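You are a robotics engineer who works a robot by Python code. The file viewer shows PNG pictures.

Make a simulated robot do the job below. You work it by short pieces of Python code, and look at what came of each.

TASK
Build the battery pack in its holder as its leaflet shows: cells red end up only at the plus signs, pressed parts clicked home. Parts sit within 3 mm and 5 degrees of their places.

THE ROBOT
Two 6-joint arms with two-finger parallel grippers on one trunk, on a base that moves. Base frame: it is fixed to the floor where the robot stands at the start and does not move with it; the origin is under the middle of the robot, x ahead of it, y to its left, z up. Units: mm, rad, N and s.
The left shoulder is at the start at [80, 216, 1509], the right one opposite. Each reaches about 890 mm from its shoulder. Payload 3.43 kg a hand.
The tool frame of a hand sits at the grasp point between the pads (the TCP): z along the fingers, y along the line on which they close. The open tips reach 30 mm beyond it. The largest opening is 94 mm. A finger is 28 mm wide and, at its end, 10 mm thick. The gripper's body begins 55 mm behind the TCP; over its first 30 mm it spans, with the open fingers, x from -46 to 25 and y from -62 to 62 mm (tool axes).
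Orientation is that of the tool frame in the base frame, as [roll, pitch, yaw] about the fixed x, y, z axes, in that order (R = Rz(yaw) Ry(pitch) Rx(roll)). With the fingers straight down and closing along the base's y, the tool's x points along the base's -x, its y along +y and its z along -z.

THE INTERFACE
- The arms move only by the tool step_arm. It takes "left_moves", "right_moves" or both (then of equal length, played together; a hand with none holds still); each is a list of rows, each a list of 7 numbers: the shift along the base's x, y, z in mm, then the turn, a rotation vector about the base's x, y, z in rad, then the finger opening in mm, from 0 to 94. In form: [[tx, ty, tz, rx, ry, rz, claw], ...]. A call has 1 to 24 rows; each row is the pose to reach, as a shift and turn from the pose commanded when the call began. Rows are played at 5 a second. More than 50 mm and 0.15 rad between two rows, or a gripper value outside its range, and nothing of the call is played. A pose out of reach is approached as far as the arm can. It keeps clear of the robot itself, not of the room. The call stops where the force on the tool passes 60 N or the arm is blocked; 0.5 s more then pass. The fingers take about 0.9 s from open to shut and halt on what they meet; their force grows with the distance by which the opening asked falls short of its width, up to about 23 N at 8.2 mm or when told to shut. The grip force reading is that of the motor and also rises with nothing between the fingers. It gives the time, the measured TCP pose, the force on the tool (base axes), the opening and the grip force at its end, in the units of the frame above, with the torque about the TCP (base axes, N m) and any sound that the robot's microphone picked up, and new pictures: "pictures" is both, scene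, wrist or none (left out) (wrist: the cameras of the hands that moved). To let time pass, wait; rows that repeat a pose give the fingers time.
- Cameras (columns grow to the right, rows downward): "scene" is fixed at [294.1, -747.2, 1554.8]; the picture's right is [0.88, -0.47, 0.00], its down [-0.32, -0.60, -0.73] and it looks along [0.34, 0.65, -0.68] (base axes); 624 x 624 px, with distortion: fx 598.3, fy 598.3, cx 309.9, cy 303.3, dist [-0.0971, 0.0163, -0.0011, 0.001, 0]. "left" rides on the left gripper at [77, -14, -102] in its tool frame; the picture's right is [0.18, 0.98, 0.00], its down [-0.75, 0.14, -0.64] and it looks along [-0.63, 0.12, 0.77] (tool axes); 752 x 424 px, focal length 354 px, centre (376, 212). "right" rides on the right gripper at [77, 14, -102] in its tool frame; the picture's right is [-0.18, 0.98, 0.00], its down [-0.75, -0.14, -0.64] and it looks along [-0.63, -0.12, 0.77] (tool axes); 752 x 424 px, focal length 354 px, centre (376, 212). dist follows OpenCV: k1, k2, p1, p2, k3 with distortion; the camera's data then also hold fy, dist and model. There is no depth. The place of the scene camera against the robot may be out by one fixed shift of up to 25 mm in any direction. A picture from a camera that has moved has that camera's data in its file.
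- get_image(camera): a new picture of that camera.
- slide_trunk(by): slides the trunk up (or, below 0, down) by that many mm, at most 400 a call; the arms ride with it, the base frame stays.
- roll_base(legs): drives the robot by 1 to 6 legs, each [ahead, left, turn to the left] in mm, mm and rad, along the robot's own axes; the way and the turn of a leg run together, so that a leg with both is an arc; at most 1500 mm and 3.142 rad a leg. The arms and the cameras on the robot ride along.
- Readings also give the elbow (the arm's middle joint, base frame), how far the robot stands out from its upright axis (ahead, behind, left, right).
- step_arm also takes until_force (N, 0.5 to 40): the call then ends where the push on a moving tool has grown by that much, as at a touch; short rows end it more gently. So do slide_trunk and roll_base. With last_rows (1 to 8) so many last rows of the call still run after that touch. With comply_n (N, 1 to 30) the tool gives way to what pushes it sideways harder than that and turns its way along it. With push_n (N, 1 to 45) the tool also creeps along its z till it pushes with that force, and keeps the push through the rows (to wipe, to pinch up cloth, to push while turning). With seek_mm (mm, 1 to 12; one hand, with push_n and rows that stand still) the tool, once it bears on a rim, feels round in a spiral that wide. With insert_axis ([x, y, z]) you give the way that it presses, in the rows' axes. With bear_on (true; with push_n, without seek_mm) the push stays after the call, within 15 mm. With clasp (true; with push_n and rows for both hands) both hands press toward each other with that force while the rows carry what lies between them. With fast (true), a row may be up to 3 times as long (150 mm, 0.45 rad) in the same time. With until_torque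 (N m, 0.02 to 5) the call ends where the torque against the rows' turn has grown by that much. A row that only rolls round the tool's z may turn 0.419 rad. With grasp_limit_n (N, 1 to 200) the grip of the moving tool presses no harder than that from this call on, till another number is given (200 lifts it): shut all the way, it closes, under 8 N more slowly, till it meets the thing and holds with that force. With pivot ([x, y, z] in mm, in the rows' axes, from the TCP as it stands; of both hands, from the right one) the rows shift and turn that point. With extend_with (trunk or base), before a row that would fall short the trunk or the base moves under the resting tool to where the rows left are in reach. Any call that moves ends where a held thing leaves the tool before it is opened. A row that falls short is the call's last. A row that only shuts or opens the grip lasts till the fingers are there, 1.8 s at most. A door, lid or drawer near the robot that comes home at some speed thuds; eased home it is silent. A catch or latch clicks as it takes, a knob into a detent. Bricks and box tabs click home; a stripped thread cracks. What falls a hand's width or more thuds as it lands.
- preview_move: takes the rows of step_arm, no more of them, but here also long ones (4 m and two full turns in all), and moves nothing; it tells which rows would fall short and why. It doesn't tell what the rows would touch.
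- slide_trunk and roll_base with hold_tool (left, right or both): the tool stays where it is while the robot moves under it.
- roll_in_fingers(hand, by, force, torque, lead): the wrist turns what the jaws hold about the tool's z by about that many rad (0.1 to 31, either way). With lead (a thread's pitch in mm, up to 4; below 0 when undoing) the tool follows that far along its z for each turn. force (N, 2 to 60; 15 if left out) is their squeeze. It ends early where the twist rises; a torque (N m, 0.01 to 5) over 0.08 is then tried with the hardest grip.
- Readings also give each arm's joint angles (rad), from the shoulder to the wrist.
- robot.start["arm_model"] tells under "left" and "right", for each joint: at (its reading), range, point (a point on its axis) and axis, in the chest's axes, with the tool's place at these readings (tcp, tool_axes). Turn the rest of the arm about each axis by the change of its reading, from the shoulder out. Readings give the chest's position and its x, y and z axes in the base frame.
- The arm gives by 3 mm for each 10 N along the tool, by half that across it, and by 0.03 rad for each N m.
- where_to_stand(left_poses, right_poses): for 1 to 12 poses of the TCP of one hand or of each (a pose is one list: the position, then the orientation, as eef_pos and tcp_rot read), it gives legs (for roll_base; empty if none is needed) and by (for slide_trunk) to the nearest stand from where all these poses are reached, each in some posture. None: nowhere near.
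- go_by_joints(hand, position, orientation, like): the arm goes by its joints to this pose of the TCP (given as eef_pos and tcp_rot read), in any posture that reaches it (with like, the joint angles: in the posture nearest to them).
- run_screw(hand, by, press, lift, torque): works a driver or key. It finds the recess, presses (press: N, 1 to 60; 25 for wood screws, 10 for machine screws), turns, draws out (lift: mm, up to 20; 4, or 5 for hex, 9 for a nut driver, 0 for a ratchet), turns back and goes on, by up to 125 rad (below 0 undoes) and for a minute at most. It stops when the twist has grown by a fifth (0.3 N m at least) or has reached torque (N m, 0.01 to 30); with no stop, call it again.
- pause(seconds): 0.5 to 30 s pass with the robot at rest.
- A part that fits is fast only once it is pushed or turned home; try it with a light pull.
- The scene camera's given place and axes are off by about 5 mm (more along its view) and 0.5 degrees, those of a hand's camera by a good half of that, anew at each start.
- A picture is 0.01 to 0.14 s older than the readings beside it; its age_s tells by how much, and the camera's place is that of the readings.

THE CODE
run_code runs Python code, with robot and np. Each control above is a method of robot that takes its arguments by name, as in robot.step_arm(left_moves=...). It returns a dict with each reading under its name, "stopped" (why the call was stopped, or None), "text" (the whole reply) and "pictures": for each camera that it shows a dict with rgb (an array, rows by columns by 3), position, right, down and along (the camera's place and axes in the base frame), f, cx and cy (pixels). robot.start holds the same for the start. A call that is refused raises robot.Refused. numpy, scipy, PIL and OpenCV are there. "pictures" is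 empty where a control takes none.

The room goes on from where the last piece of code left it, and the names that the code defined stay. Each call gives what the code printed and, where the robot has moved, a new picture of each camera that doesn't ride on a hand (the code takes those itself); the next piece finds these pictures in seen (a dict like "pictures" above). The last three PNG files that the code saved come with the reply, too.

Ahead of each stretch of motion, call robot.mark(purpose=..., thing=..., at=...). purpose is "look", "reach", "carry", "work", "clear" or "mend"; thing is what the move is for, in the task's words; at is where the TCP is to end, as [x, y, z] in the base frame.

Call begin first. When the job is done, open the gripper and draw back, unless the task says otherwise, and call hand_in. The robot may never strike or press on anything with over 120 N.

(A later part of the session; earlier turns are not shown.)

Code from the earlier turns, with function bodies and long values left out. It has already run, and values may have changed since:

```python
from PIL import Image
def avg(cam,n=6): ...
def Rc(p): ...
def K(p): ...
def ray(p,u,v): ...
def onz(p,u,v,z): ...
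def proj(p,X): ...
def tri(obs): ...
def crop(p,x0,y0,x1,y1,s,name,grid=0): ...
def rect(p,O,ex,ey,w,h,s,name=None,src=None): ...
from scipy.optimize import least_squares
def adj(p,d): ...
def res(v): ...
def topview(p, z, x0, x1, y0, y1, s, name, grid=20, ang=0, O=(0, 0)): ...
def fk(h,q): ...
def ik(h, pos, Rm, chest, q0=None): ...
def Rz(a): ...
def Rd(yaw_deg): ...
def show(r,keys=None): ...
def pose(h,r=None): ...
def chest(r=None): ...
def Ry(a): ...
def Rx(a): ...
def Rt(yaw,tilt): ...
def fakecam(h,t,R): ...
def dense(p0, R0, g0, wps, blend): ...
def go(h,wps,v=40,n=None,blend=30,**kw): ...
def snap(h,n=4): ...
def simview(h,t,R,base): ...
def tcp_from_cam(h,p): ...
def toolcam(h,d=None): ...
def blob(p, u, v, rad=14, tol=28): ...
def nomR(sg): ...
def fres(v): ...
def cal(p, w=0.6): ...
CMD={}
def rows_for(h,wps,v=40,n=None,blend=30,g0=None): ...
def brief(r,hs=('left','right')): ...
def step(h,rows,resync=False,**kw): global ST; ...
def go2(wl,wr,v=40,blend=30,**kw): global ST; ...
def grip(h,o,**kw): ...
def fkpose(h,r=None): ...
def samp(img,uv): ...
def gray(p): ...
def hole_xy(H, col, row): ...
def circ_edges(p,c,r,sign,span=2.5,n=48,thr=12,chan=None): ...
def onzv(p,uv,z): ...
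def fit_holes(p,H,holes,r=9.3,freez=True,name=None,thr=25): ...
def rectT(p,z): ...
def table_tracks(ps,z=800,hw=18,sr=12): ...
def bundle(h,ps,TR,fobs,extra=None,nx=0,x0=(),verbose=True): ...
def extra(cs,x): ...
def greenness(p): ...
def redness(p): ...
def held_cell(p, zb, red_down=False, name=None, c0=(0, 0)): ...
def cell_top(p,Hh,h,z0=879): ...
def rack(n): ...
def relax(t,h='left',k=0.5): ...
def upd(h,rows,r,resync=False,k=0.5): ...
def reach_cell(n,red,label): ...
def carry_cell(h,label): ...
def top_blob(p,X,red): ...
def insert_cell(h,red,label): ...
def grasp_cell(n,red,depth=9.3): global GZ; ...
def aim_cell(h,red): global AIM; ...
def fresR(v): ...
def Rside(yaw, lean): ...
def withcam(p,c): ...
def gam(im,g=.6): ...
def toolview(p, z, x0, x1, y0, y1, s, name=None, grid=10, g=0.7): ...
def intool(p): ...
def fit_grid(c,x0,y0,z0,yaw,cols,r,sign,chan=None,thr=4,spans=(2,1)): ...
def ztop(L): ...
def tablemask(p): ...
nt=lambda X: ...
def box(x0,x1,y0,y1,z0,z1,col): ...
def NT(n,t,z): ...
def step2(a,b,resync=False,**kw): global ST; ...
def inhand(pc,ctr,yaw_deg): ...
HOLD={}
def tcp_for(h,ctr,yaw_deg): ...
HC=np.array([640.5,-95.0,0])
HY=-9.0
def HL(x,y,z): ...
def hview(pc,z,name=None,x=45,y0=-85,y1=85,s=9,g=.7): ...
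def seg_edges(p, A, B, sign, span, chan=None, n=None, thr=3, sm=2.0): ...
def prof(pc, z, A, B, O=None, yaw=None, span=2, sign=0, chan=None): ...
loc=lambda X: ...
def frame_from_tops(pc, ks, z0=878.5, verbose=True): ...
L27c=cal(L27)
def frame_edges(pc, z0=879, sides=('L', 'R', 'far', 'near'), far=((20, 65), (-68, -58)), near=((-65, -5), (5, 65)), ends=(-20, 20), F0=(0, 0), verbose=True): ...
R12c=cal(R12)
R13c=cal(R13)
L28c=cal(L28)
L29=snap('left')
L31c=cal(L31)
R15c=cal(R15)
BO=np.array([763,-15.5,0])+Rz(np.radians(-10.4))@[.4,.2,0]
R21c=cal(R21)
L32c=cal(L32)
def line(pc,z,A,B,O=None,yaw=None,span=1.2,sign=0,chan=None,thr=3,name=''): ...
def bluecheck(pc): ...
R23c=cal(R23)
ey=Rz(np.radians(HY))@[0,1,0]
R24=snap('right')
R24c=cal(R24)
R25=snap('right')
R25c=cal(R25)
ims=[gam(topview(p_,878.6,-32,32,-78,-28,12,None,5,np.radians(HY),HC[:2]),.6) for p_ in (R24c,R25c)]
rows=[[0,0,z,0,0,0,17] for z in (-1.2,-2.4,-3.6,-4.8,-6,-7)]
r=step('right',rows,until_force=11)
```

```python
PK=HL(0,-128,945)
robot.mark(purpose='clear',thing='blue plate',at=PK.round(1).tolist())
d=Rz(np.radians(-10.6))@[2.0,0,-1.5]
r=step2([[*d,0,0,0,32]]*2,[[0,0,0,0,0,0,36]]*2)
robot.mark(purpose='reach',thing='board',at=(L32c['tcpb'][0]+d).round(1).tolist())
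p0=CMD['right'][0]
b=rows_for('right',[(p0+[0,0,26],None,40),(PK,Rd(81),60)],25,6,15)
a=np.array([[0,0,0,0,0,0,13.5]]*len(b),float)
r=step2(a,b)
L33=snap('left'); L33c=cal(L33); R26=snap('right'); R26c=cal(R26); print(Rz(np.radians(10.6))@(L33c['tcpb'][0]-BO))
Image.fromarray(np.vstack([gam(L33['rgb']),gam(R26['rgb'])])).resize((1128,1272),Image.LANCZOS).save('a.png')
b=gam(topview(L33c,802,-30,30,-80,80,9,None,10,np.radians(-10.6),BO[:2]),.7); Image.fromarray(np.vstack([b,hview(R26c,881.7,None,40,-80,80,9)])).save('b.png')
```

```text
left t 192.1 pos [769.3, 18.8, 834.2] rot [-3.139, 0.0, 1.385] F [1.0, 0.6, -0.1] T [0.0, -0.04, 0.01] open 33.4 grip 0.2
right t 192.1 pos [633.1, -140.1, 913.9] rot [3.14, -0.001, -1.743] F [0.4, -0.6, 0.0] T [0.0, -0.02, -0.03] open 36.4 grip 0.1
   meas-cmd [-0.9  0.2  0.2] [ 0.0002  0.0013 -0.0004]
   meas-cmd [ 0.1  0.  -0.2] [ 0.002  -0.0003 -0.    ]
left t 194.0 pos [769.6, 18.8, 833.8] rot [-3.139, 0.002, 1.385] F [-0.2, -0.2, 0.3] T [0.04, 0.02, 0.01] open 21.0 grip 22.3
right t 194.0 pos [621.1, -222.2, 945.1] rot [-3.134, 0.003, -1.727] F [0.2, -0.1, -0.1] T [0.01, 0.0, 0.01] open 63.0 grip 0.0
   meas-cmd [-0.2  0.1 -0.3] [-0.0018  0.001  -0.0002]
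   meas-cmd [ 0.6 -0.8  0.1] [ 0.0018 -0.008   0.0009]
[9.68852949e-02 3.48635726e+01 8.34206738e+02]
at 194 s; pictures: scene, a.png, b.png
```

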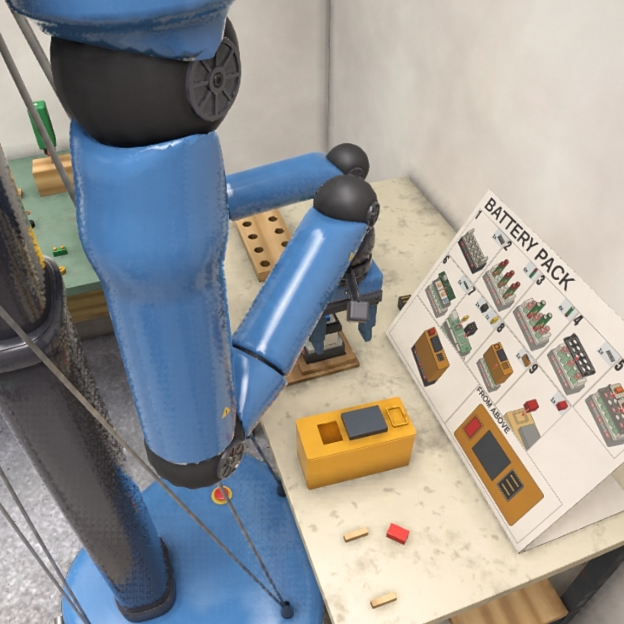

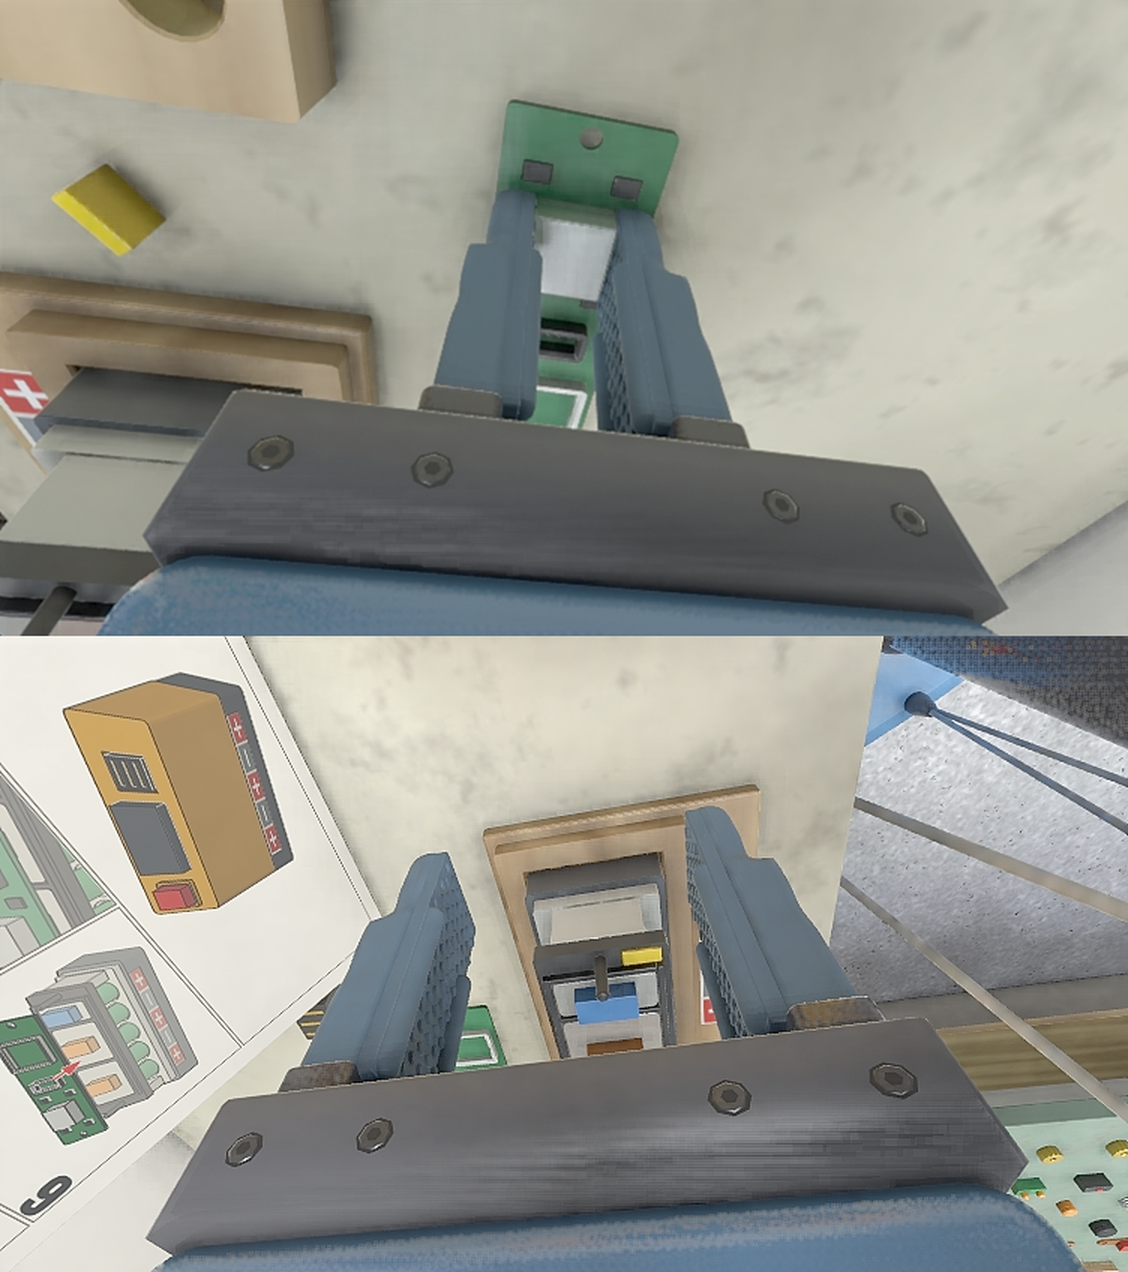

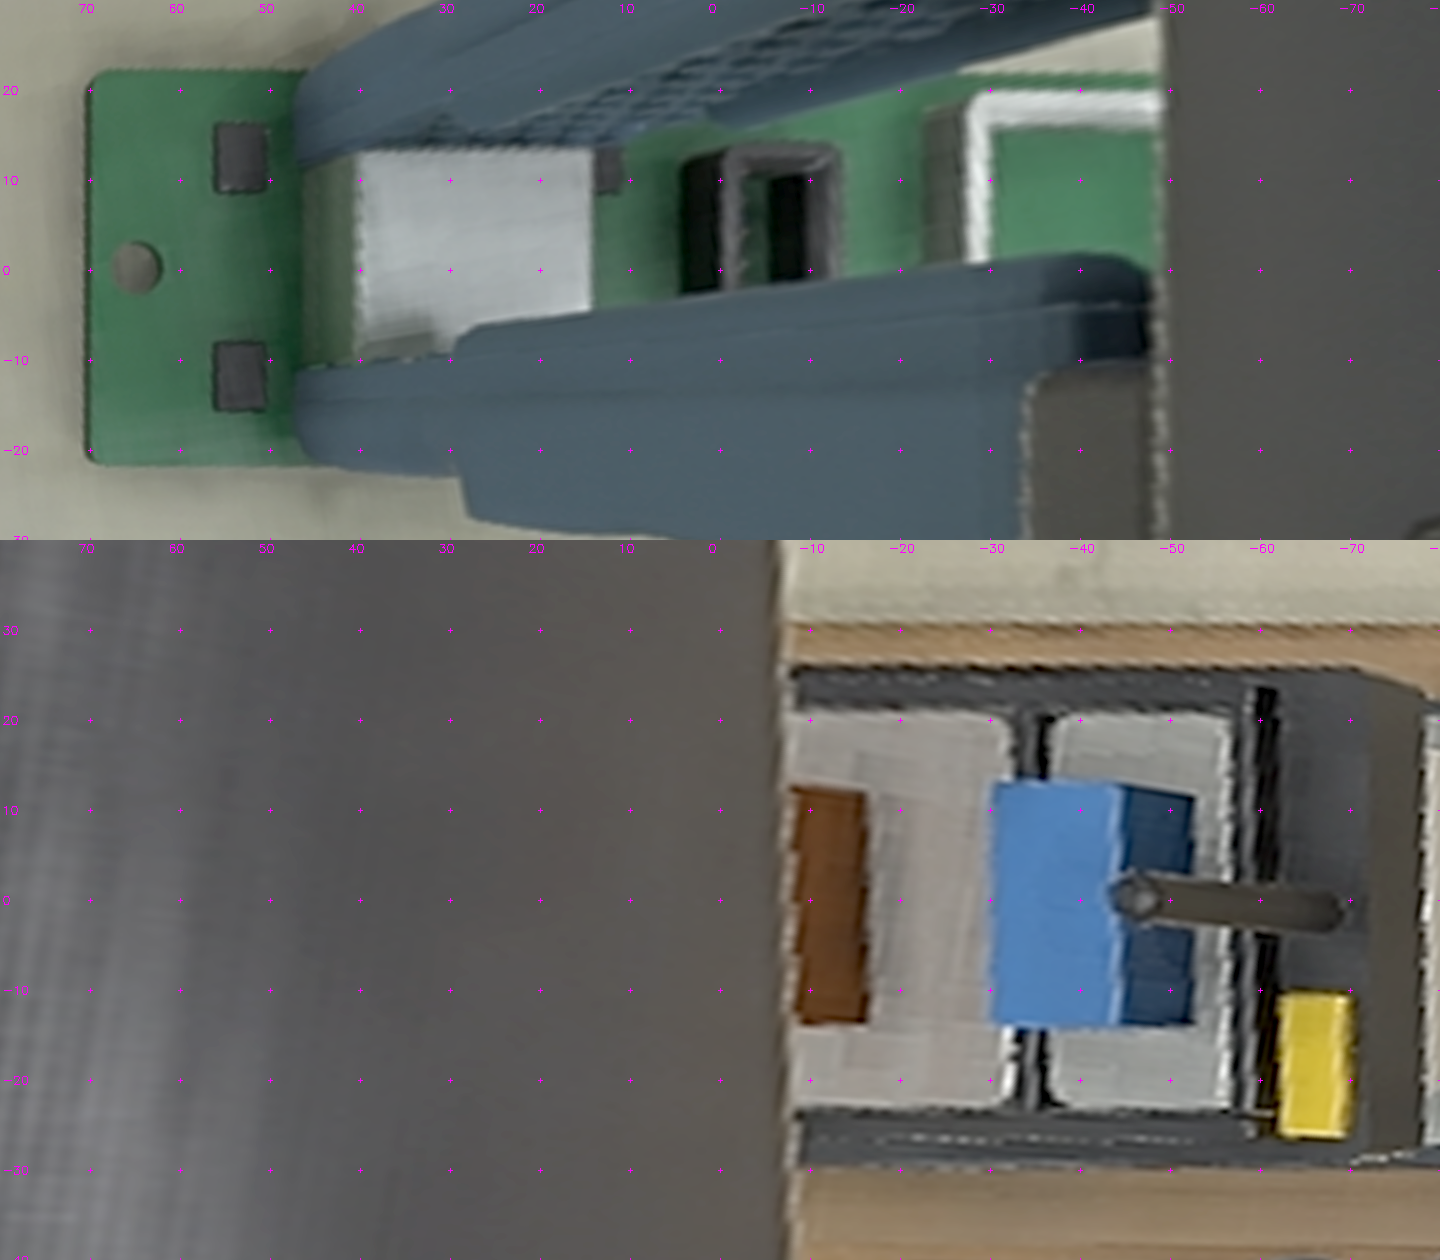

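```python
def circ(pc,c,r,sign,span=1.2,thr=3,chan=None,name=''):
    c=np.array(c,float)
    for k in range(3):
        uv=circ_edges(pc,c,r,sign,span,n=60,thr=thr,chan=chan); Q=onzv(pc,uv,c[2])[:,:2]
        s=least_squares(lambda v:np.r_[np.linalg.norm(Q-v[:2],axis=1)-v[2],(v[2]-r)*.5],[c[0],c[1],r],loss='cauchy',f_scale=.1); c[:2]=s.x[:2]
    if name: print(name,c.round(2),'r',s.x[2].round(2),len(Q),int((abs(s.fun)<.2).sum()))
    return c
BY=-10.6; BL=lambda x,y,z:BO+Rz(np.radians(BY))@[x,y,0]+[0,0,z]
for nm,pc in (('L31',L31c),('L27',L27c),('L33',L33c)):
    red=pc['rgbf'][...,0]
    c=circ(pc,BL(0,65.3,802),2.8,-1,chan=red); print(nm,'hole',(Rz(np.radians(-BY))@(c-BO)).round(2))
    line(pc,802,(21.8,50),(21.8,67),BO,BY,1.3,name=' far1',chan=red); line(pc,802,(21.8,-47),(21.8,-30),BO,BY,1.3,name=' far2',chan=red); line(pc,802,(-21.8,50),(-21.8,67),BO,BY,1.3,name=' near1',chan=red)
# pin tops
ims=[]
for p_ in (R15c,R13c,R21c,R25c,R26c):
    ims.append(gam(topview(p_,900.5,-10,10,-76,-56,14,None,5,np.radians(HY),HC[:2]),.6))
ims2=[]
for p_ in (R15c,R13c,L28c,cal(L29),R12c):
    ims2.append(gam(topview(p_,900.5,-10,10,56,76,14,None,5,np.radians(HY),HC[:2]),.6))
Image.fromarray(np.vstack([np.hstack(ims),np.hstack(ims2)])).save('a.png')
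```

```text
L31 hole [-2.000e-01  6.617e+01  8.020e+02]
 far1 x = 21.71 at y 58.5 yaw -0.08 n 34 34
 far2 x = 21.68 at y -38.5 yaw 0.02 n 34 34
 near1 x = -22.14 at y 58.5 yaw 0.04 n 34 34
L27 hole [-5.900e-01  6.567e+01  8.020e+02]
 far1 x = 21.51 at y 58.5 yaw -0.12 n 34 34
 far2 x = 21.4 at y -38.5 yaw 0.11 n 34 33
 near1 x = -22.66 at y 58.5 yaw -0.07 n 34 34
L33 hole [1.500e-01 6.536e+01 8.020e+02]
 far1 x = 22.4 at y 58.5 yaw 0.01 n 34 34
 far2 x = 21.98 at y -38.5 yaw 0.1 n 34 34
 near1 x = -21.8 at y 58.5 yaw -0.1 n 34 34
at 194 s; pictures: a.png
```

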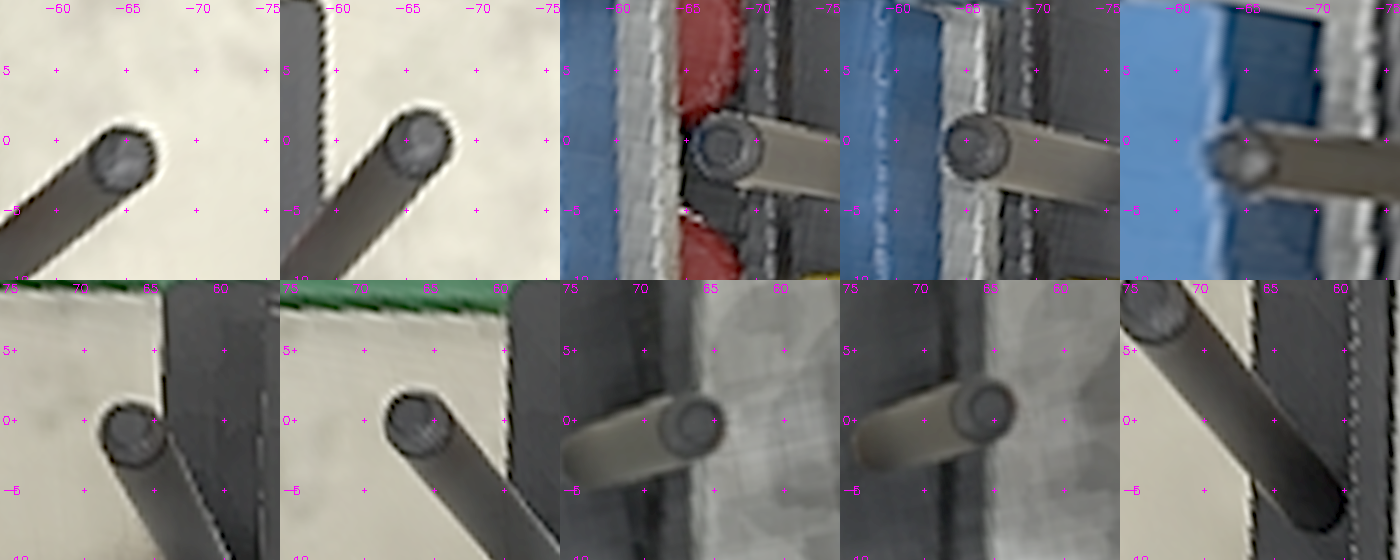

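```python
HOLD['left']=inhand(L33c,BL(-0.03,-0.64,800),-10.85); print(HOLD['left'])
Pt,Rt_=tcp_for('left',HL(-0.6,0.0,904.5),HY-0.2); print(Pt,loc(Pt))
p0=CMD['left'][0]
wl=[(p0+[-8,-4,108],None,13.5),(Pt+Rz(np.radians(HY))@[12,5,6],Rt_,13.5),(Pt,Rt_,13.5)]
a=rows_for('left',wl,32,None,[45,10])
for x in a: print(loc(p0+x[:3]))
print(robot.preview_move(left_moves=a.tolist())['text'][:300])
robot.mark(purpose='carry',thing='board',at=Pt.round(1).tolist())
r=step('left',a)
L34=snap('left'); L34c=cal(L34); R27=snap('right'); R27c=cal(R27); print(loc(L34c['tcpb'][0]))
Image.fromarray(np.vstack([gam(L34['rgb']),gam(R27['rgb'])])).resize((1128,1272),Image.LANCZOS).save('a.png')
```

```text
(array([-35.44109094,  -0.04752034,  34.27167243]), array([[-0.00379236,  0.99999114, -0.00182681],
       [ 0.99999133,  0.00378921, -0.00172429],
       [-0.00171735, -0.00183333, -0.99999684]]))
[645.55610641 -59.85458106 938.70673836] [-5.0000e-01  3.5500e+01  9.3871e+02]
[108.83 131.86 848.25]
[107.01 130.55 875.3 ]
[104.36 128.54 907.02]
[ 92.58 117.73 933.77]
[ 70.75  97.03 942.85]
[ 47.66  75.   943.61]
[ 24.57  52.97 944.31]
[  7.52  38.96 942.61]
[-5.0000e-01  3.5500e+01  9.3871e+02]
every row is in reach
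left t 196.4 pos [644.1, -59.7, 937.9] rot [3.14, 0.002, 1.418] F [-0.5, 0.2, -0.4] T [0.03, 0.0, -0.03] open 21.0 grip 22.7
   meas-cmd [-1.5  0.2 -0.8] [-0.0007 -0.0033  0.004 ]
[ -2.3   35.52 938.05]
at 196 s; pictures: scene, a.png
```

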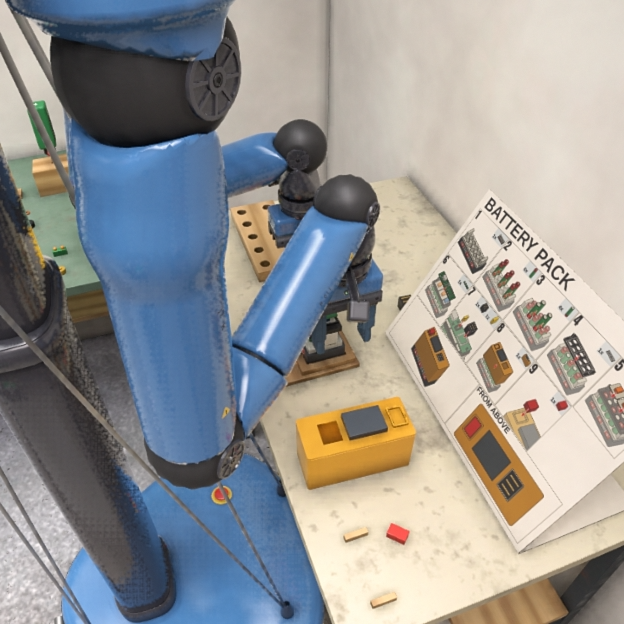

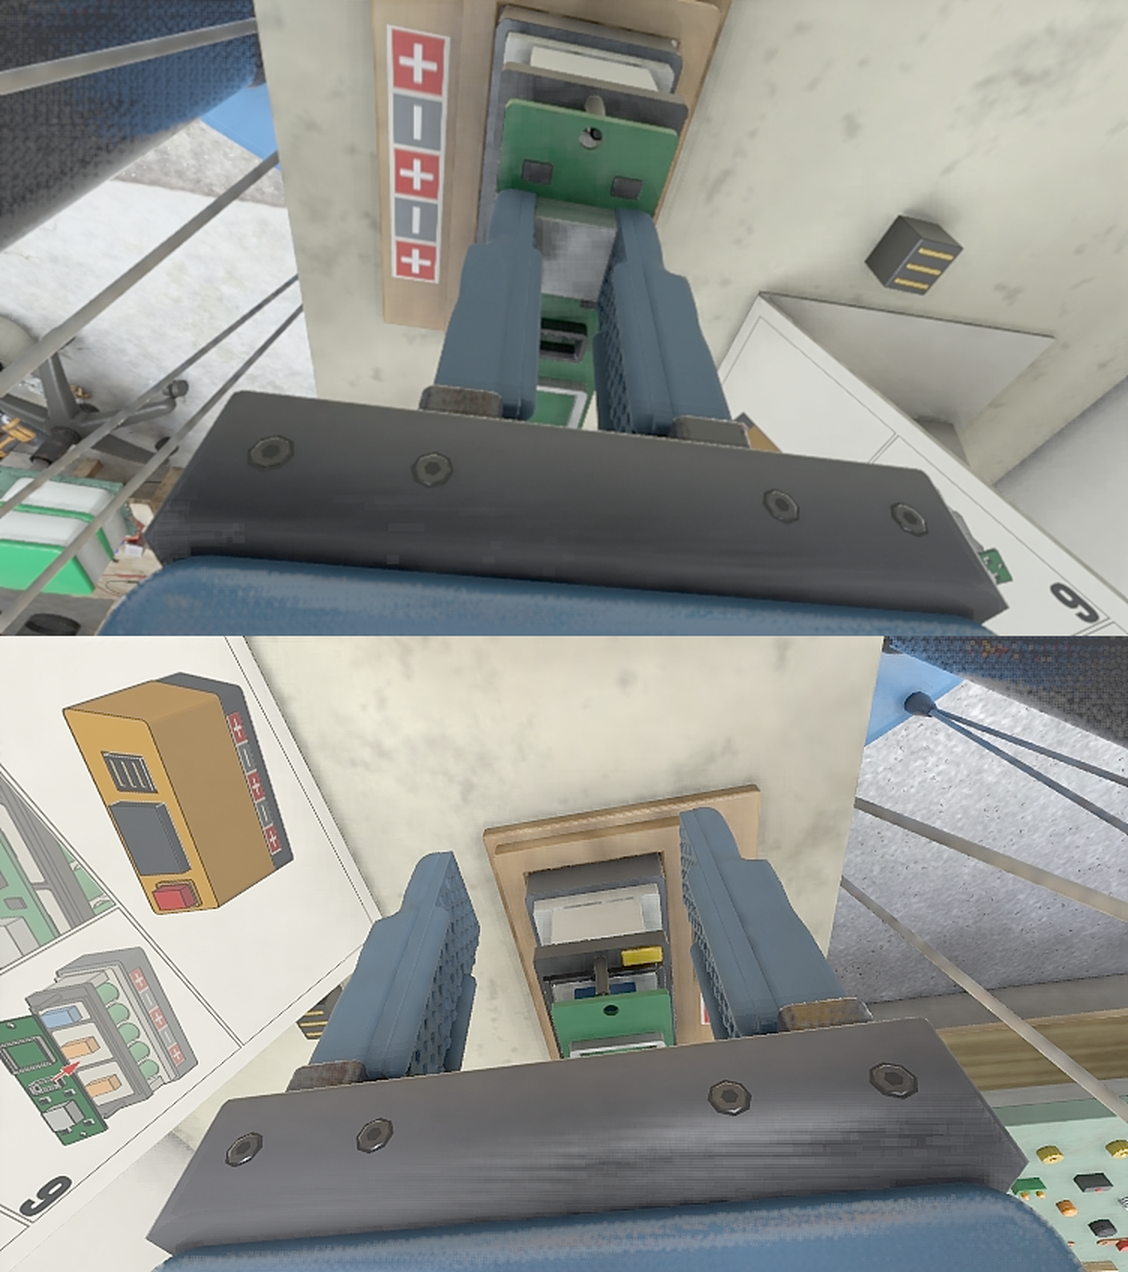

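```python
def same(p,q):
    o=dict(q); o['rgb']=p['rgb']; o['rgbf']=p['rgbf']; o.pop('g',None); o.pop('gray',None); return o
print(R26.keys())
pc=L34c; t,R=pc['tcpb']; Bc=t+R@HOLD['left'][0]; Rb=R@HOLD['left'][1]; zt=Bc[2]+2
print('board',loc(Bc),'holes',loc(Bc+Rb@[0,66,2]),loc(Bc+Rb@[0,-66,2]))
R27s=same(R27,R26c)
ims=[gam(topview(L34c,z,-32,32,45,85,11,None,5,np.radians(HY),HC[:2]),.6) for z in (878.6,900.5,zt)]
ims2=[gam(topview(p_,z,-32,32,-85,-45,11,None,5,np.radians(HY),HC[:2]),.6) for p_,z in ((R26c,878.6),(R26c,900.5),(R27s,zt))]
Image.fromarray(np.vstack([np.hstack(ims),np.hstack(ims2)])).save('a.png')
```

```text
dict_keys(['position', 'right', 'down', 'along', 'f', 'cx', 'cy', 'age_s', 'rgb', 'rgbf', 'tcp', 'hand', 'opening'])
board [-2.1700e+00  2.0000e-02  9.0384e+02] holes [ -2.14  66.02 905.84] [ -2.22 -65.98 905.83]
at 196 s; pictures: a.png
```

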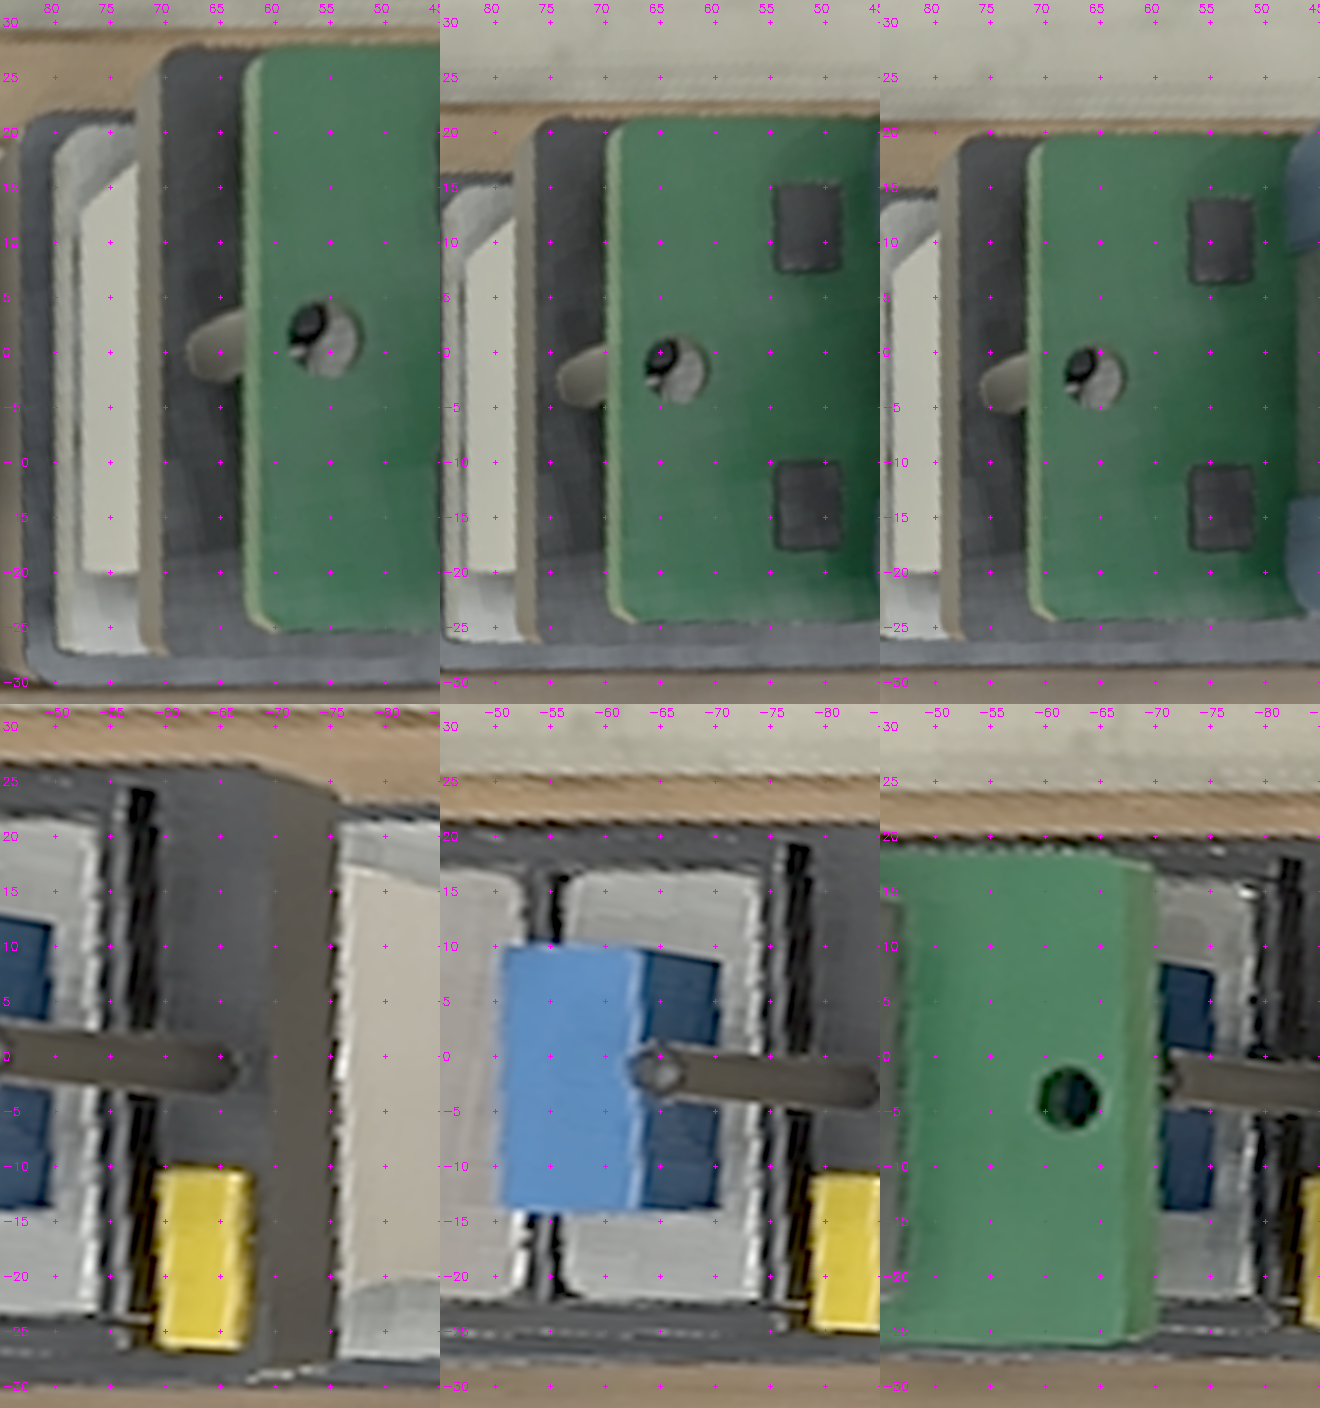

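```python
d=Rz(np.radians(HY))@[1.7,-0.5,-3.0]
robot.mark(purpose='carry',thing='board',at=(L34c['tcpb'][0]+d+[0,0,-10]).round(1).tolist())
r=step('left',[[*(d*.6),0,0,0,13.5],[*d,0,0,0,13.5]])
def boardcheck():
    global Lb,Rb_
    Lb=cal(snap('left')); Rb_=same(snap('right'),R26c)
    t,R=Lb['tcpb']; Bc=t+R@HOLD['left'][0]; Rb=R@HOLD['left'][1]; zt=Bc[2]+2
    print('board',loc(Bc),'holes',loc(Bc+Rb@[0,66,2]),loc(Bc+Rb@[0,-66,2]))
    ims=[gam(topview(Lb,z,-32,32,45,85,11,None,5,np.radians(HY),HC[:2]),.6) for z in (877.6,899.5,zt)]
    ims2=[gam(topview(p_,z,-32,32,-85,-45,11,None,5,np.radians(HY),HC[:2]),.6) for p_,z in ((R26c,900.5),(Rb_,900.5),(Rb_,zt+1.5))]
    Image.fromarray(np.vstack([np.hstack(ims),np.hstack(ims2)])).save('a.png')
boardcheck()
```

```text
left t 196.9 pos [644.7, -59.6, 935.5] rot [3.14, 0.002, 1.416] F [0.4, 0.2, -0.1] T [0.0, -0.03, -0.01] open 21.0 grip 23.0
   meas-cmd [-1.7  0.9  0.2] [-0.0003 -0.0016 -0.    ]
board [-1.0300e+00 -2.0000e-02  9.0176e+02] holes [ -0.96  65.98 903.76] [ -1.11 -66.02 903.76]
at 197 s; pictures: scene, a.png
```

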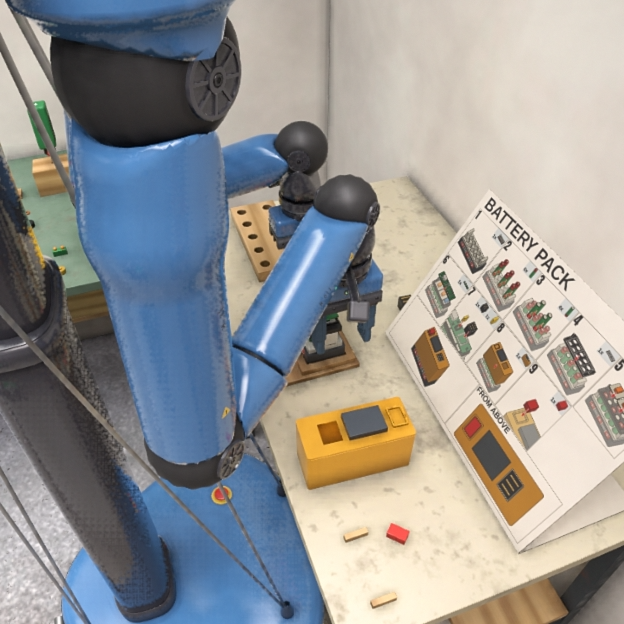

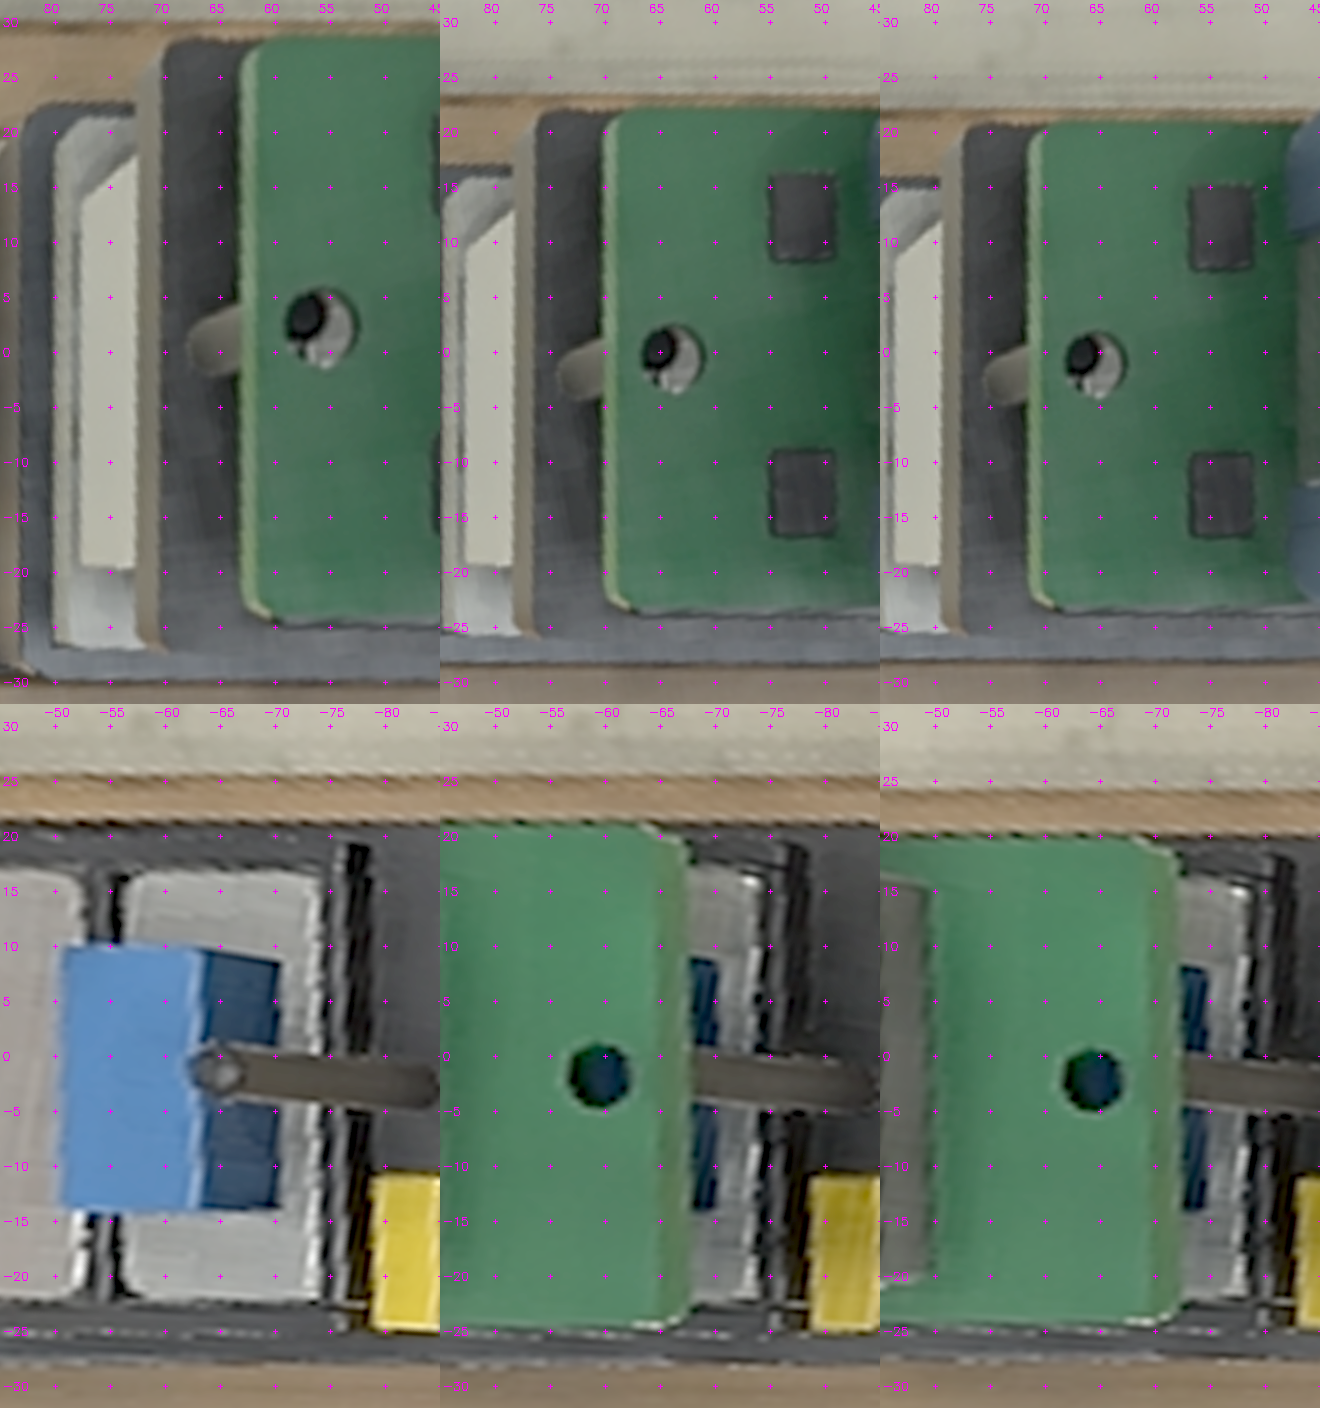

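```python
d=Rz(np.radians(HY))@[1.35,-0.15,0]; th=-0.006
rows=[[d[0]*.7,d[1]*.7,0,0,0,th*.7,13.5]]+[[d[0],d[1],z,0,0,th,13.5] for z in (-.5,-1.5,-3,-4.5,-6,-8,-10,-12,-13.5,-15)]
r=step('left',rows,until_force=3); print(r.get('heard'))
boardcheck()
```

```text
left t 199.7 pos [647.4, -60.2, 925.4] rot [3.141, 0.003, 1.409] F [-0.2, 0.2, 0.6] T [-0.01, 0.02, -0.02] open 21.0 grip 22.5
  stopped: stopped in row 11 (left hand): the force on the tool changed by as much as was asked; the commanded pose now lies on the row's line, as far along as the tool got {'stopped in row 11 (left hand)': "the force on the tool changed by as much as was asked; the commanded pose now lies on the row's line, as far along as the tool got"}
   meas-cmd [0.5 0.2 5. ] [-0.001   0.0003 -0.001 ]
None
board [ 1.2000e+00 -1.9000e-01  8.9098e+02] holes [  1.8   65.8  892.97] [ 5.9000e-01 -6.6190e+01  8.9299e+02]
at 200 s; pictures: scene, a.png
```

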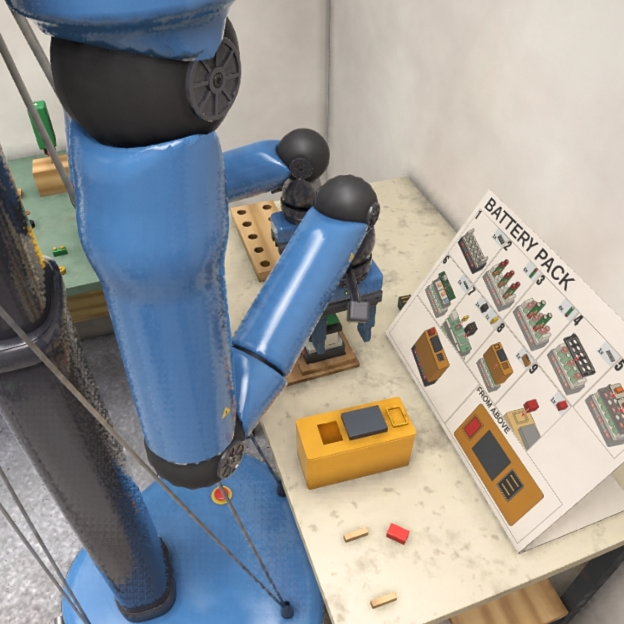

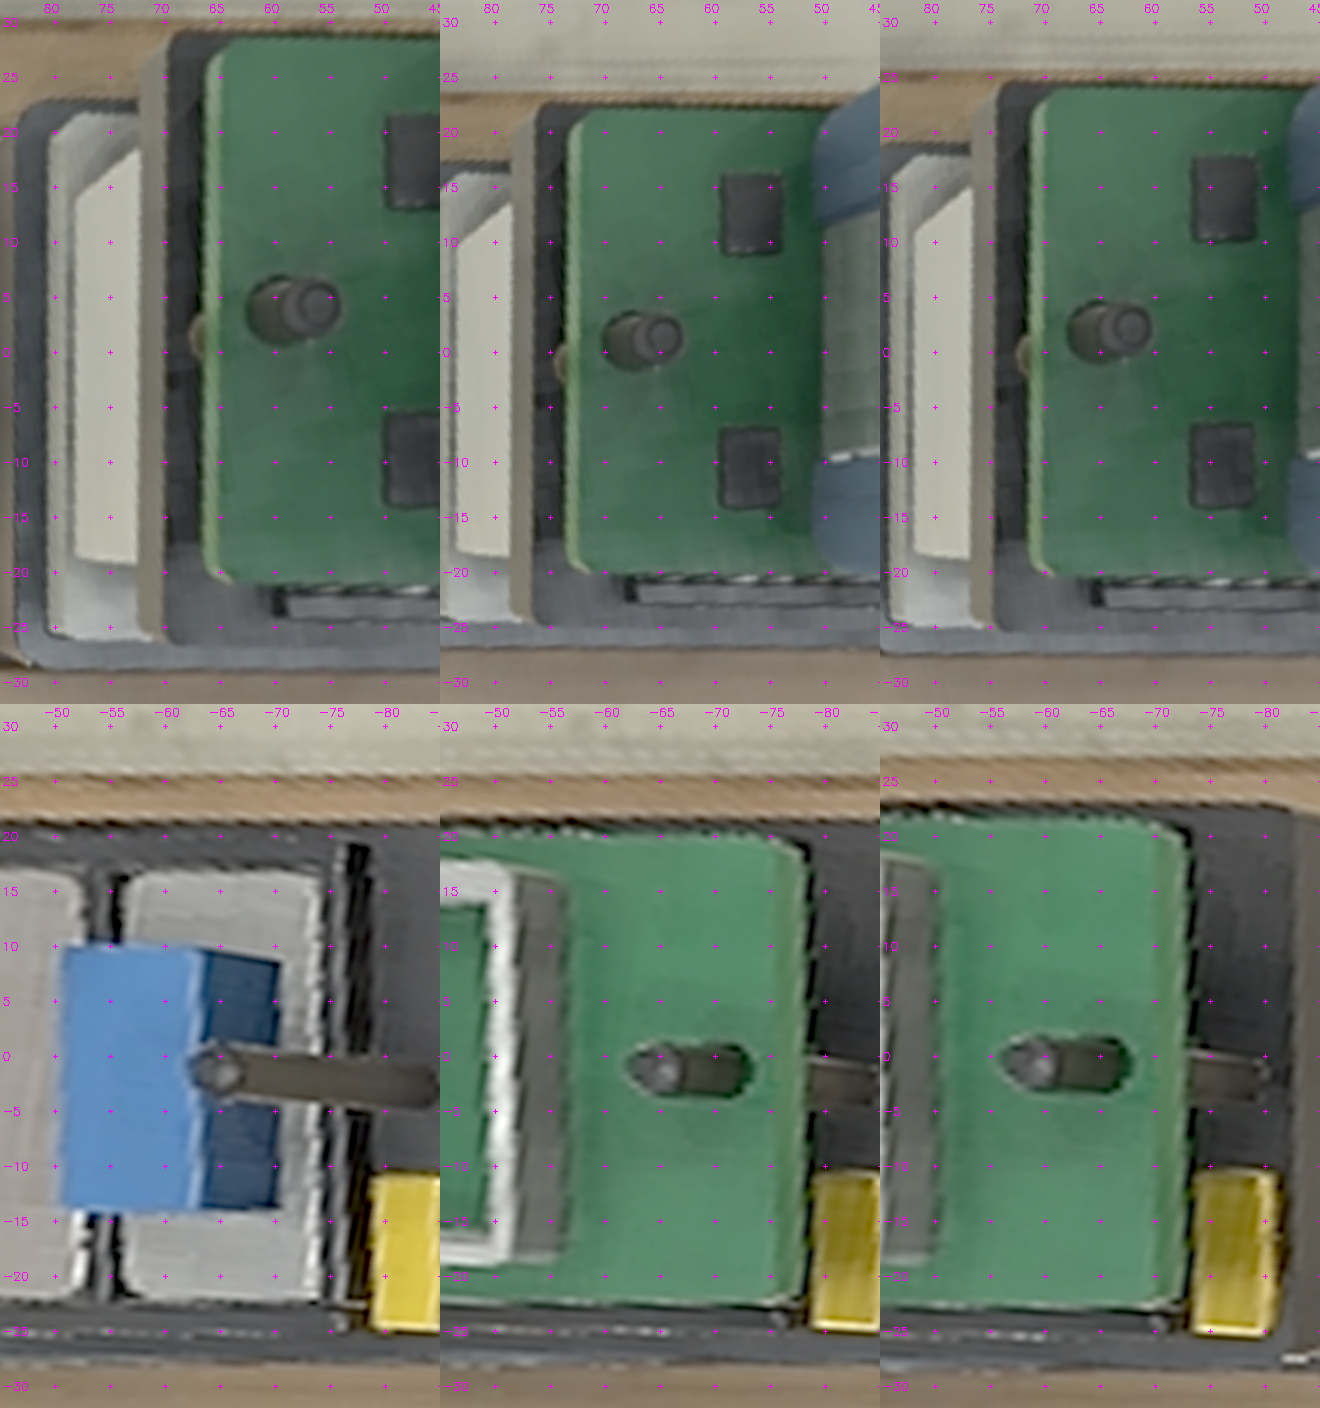

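```python
robot.mark(purpose='work',thing='board',at=[647.4,-60.2,924.2])
Lb0=Lb; Rb0=Rb_
rows=[[0,0,z,0,0,0,13.5] for z in (-1.2,-2.4,-3.6,-4.8,-6,-7.2,-8.4)]
r=step('left',rows,until_force=14); print(r.get('heard'))
boardcheck()
```

```text
left t 201.4 pos [647.9, -60.6, 925.4] rot [3.141, 0.003, 1.409] F [-1.0, 0.1, 1.3] T [0.03, 0.01, 0.0] open 21.0 grip 22.8
  stopped: stopped in row 6 (left hand): the force on the tool changed by as much as was asked; the commanded pose now lies on the row's line, as far along as the tool got {'stopped in row 6 (left hand)': "the force on the tool changed by as much as was asked; the commanded pose now lies on the row's line, as far along as the tool got"}
   meas-cmd [ 0.5 -0.4  8.4] [0. 0. 0.]
None
board [ 1.6900e+00 -3.0000e-01  8.9181e+02] holes [  2.33  65.7  893.81] [  1.05 -66.3  893.81]
at 201 s; pictures: scene, a.png
```

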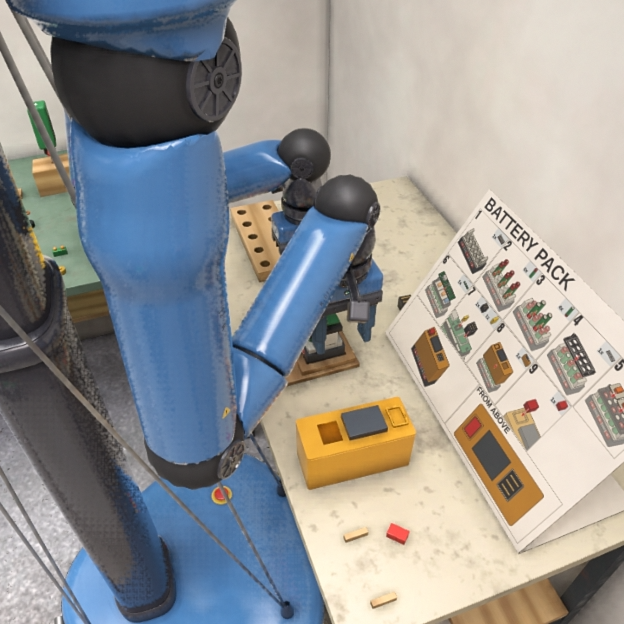

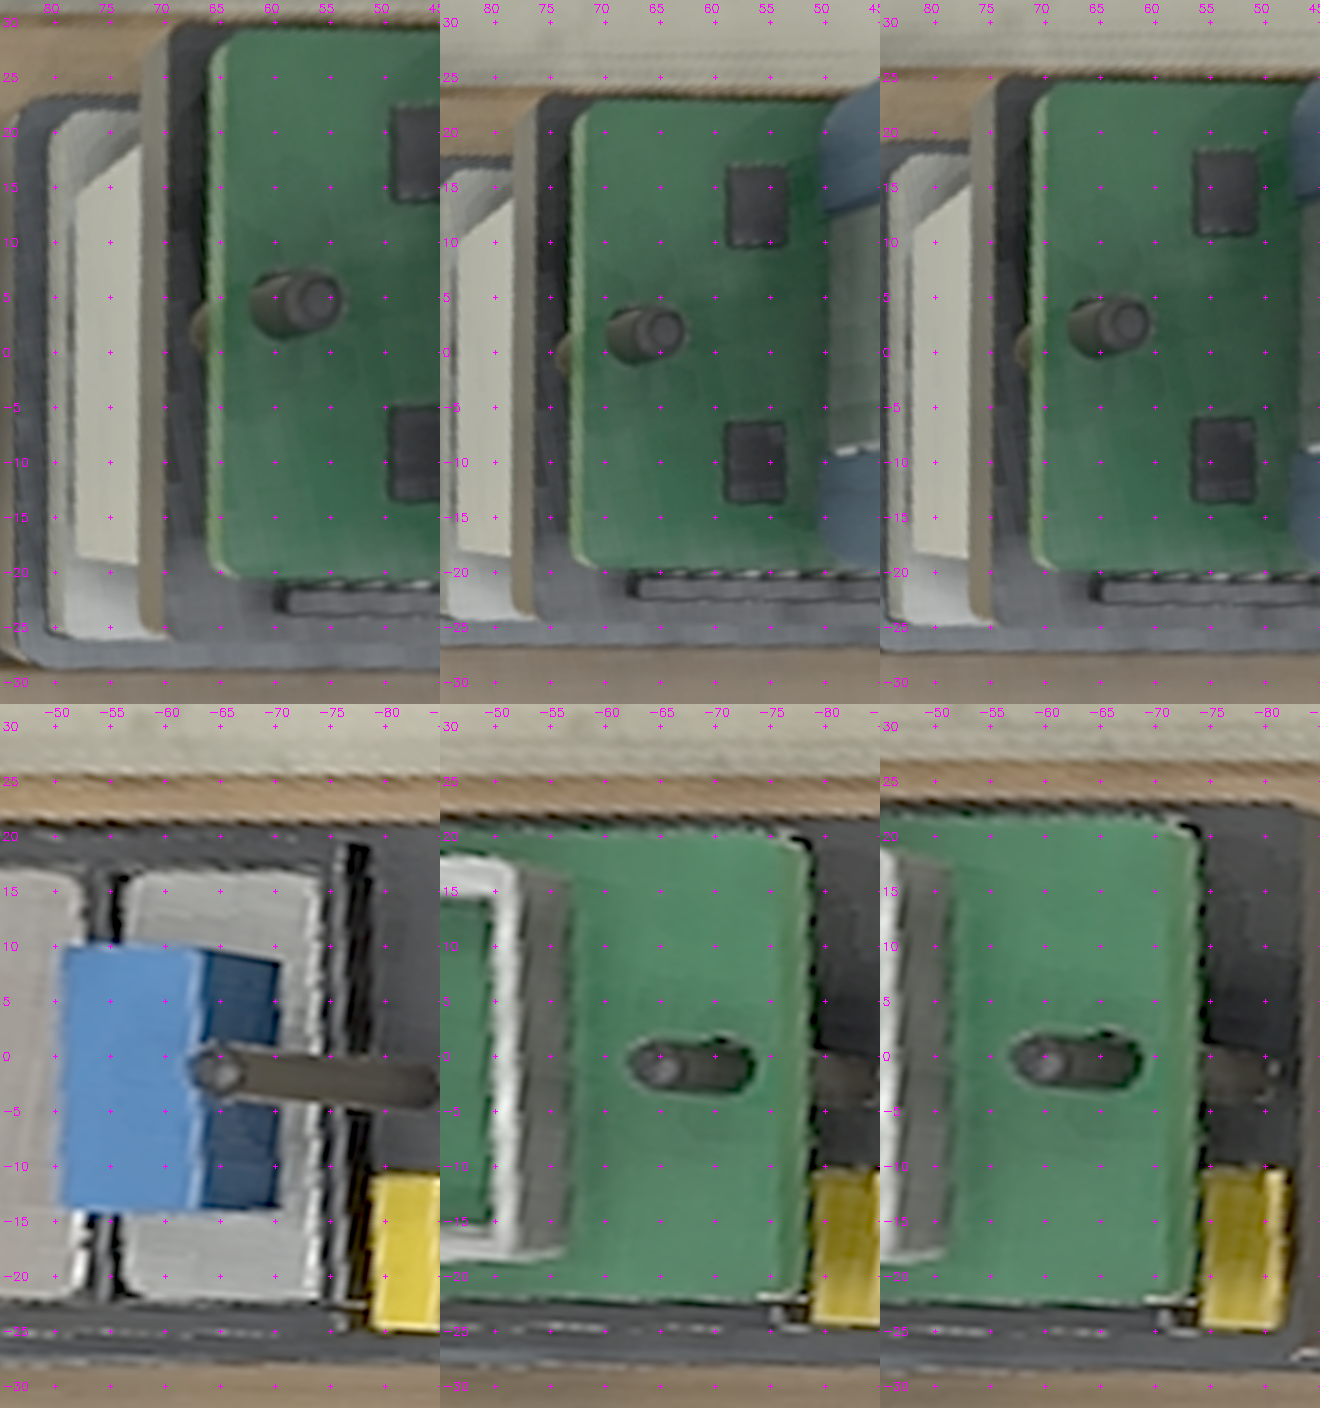

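```python
Lb1=Lb; Rb1=Rb_
rows=[[0,0,0,0,0,0,13.5]]*9
r=step('left',rows,push_n=26,resync=True); print(r.get('heard'))
boardcheck()
```

```text
left t 203.3 pos [647.5, -60.5, 925.0] rot [3.136, 0.003, 1.41] F [-3.0, 1.6, 24.4] T [0.1, 0.11, -0.04] open 21.0 grip 23.0
  stopped: None {'left_mean force': [-2.61, 2.08, 22.32], 'right_mean force': [-0.14, -0.03, -0.21]}
   meas-cmd [-0.4  0.1 -0.4] [-0.0008 -0.0049  0.001 ]
None
board [ 1.45e+00 -3.20e-01  8.91e+02] holes [  2.05  65.68 892.92] [ 8.3000e-01 -6.6310e+01  8.9308e+02]
at 203 s; pictures: scene, a.png
```

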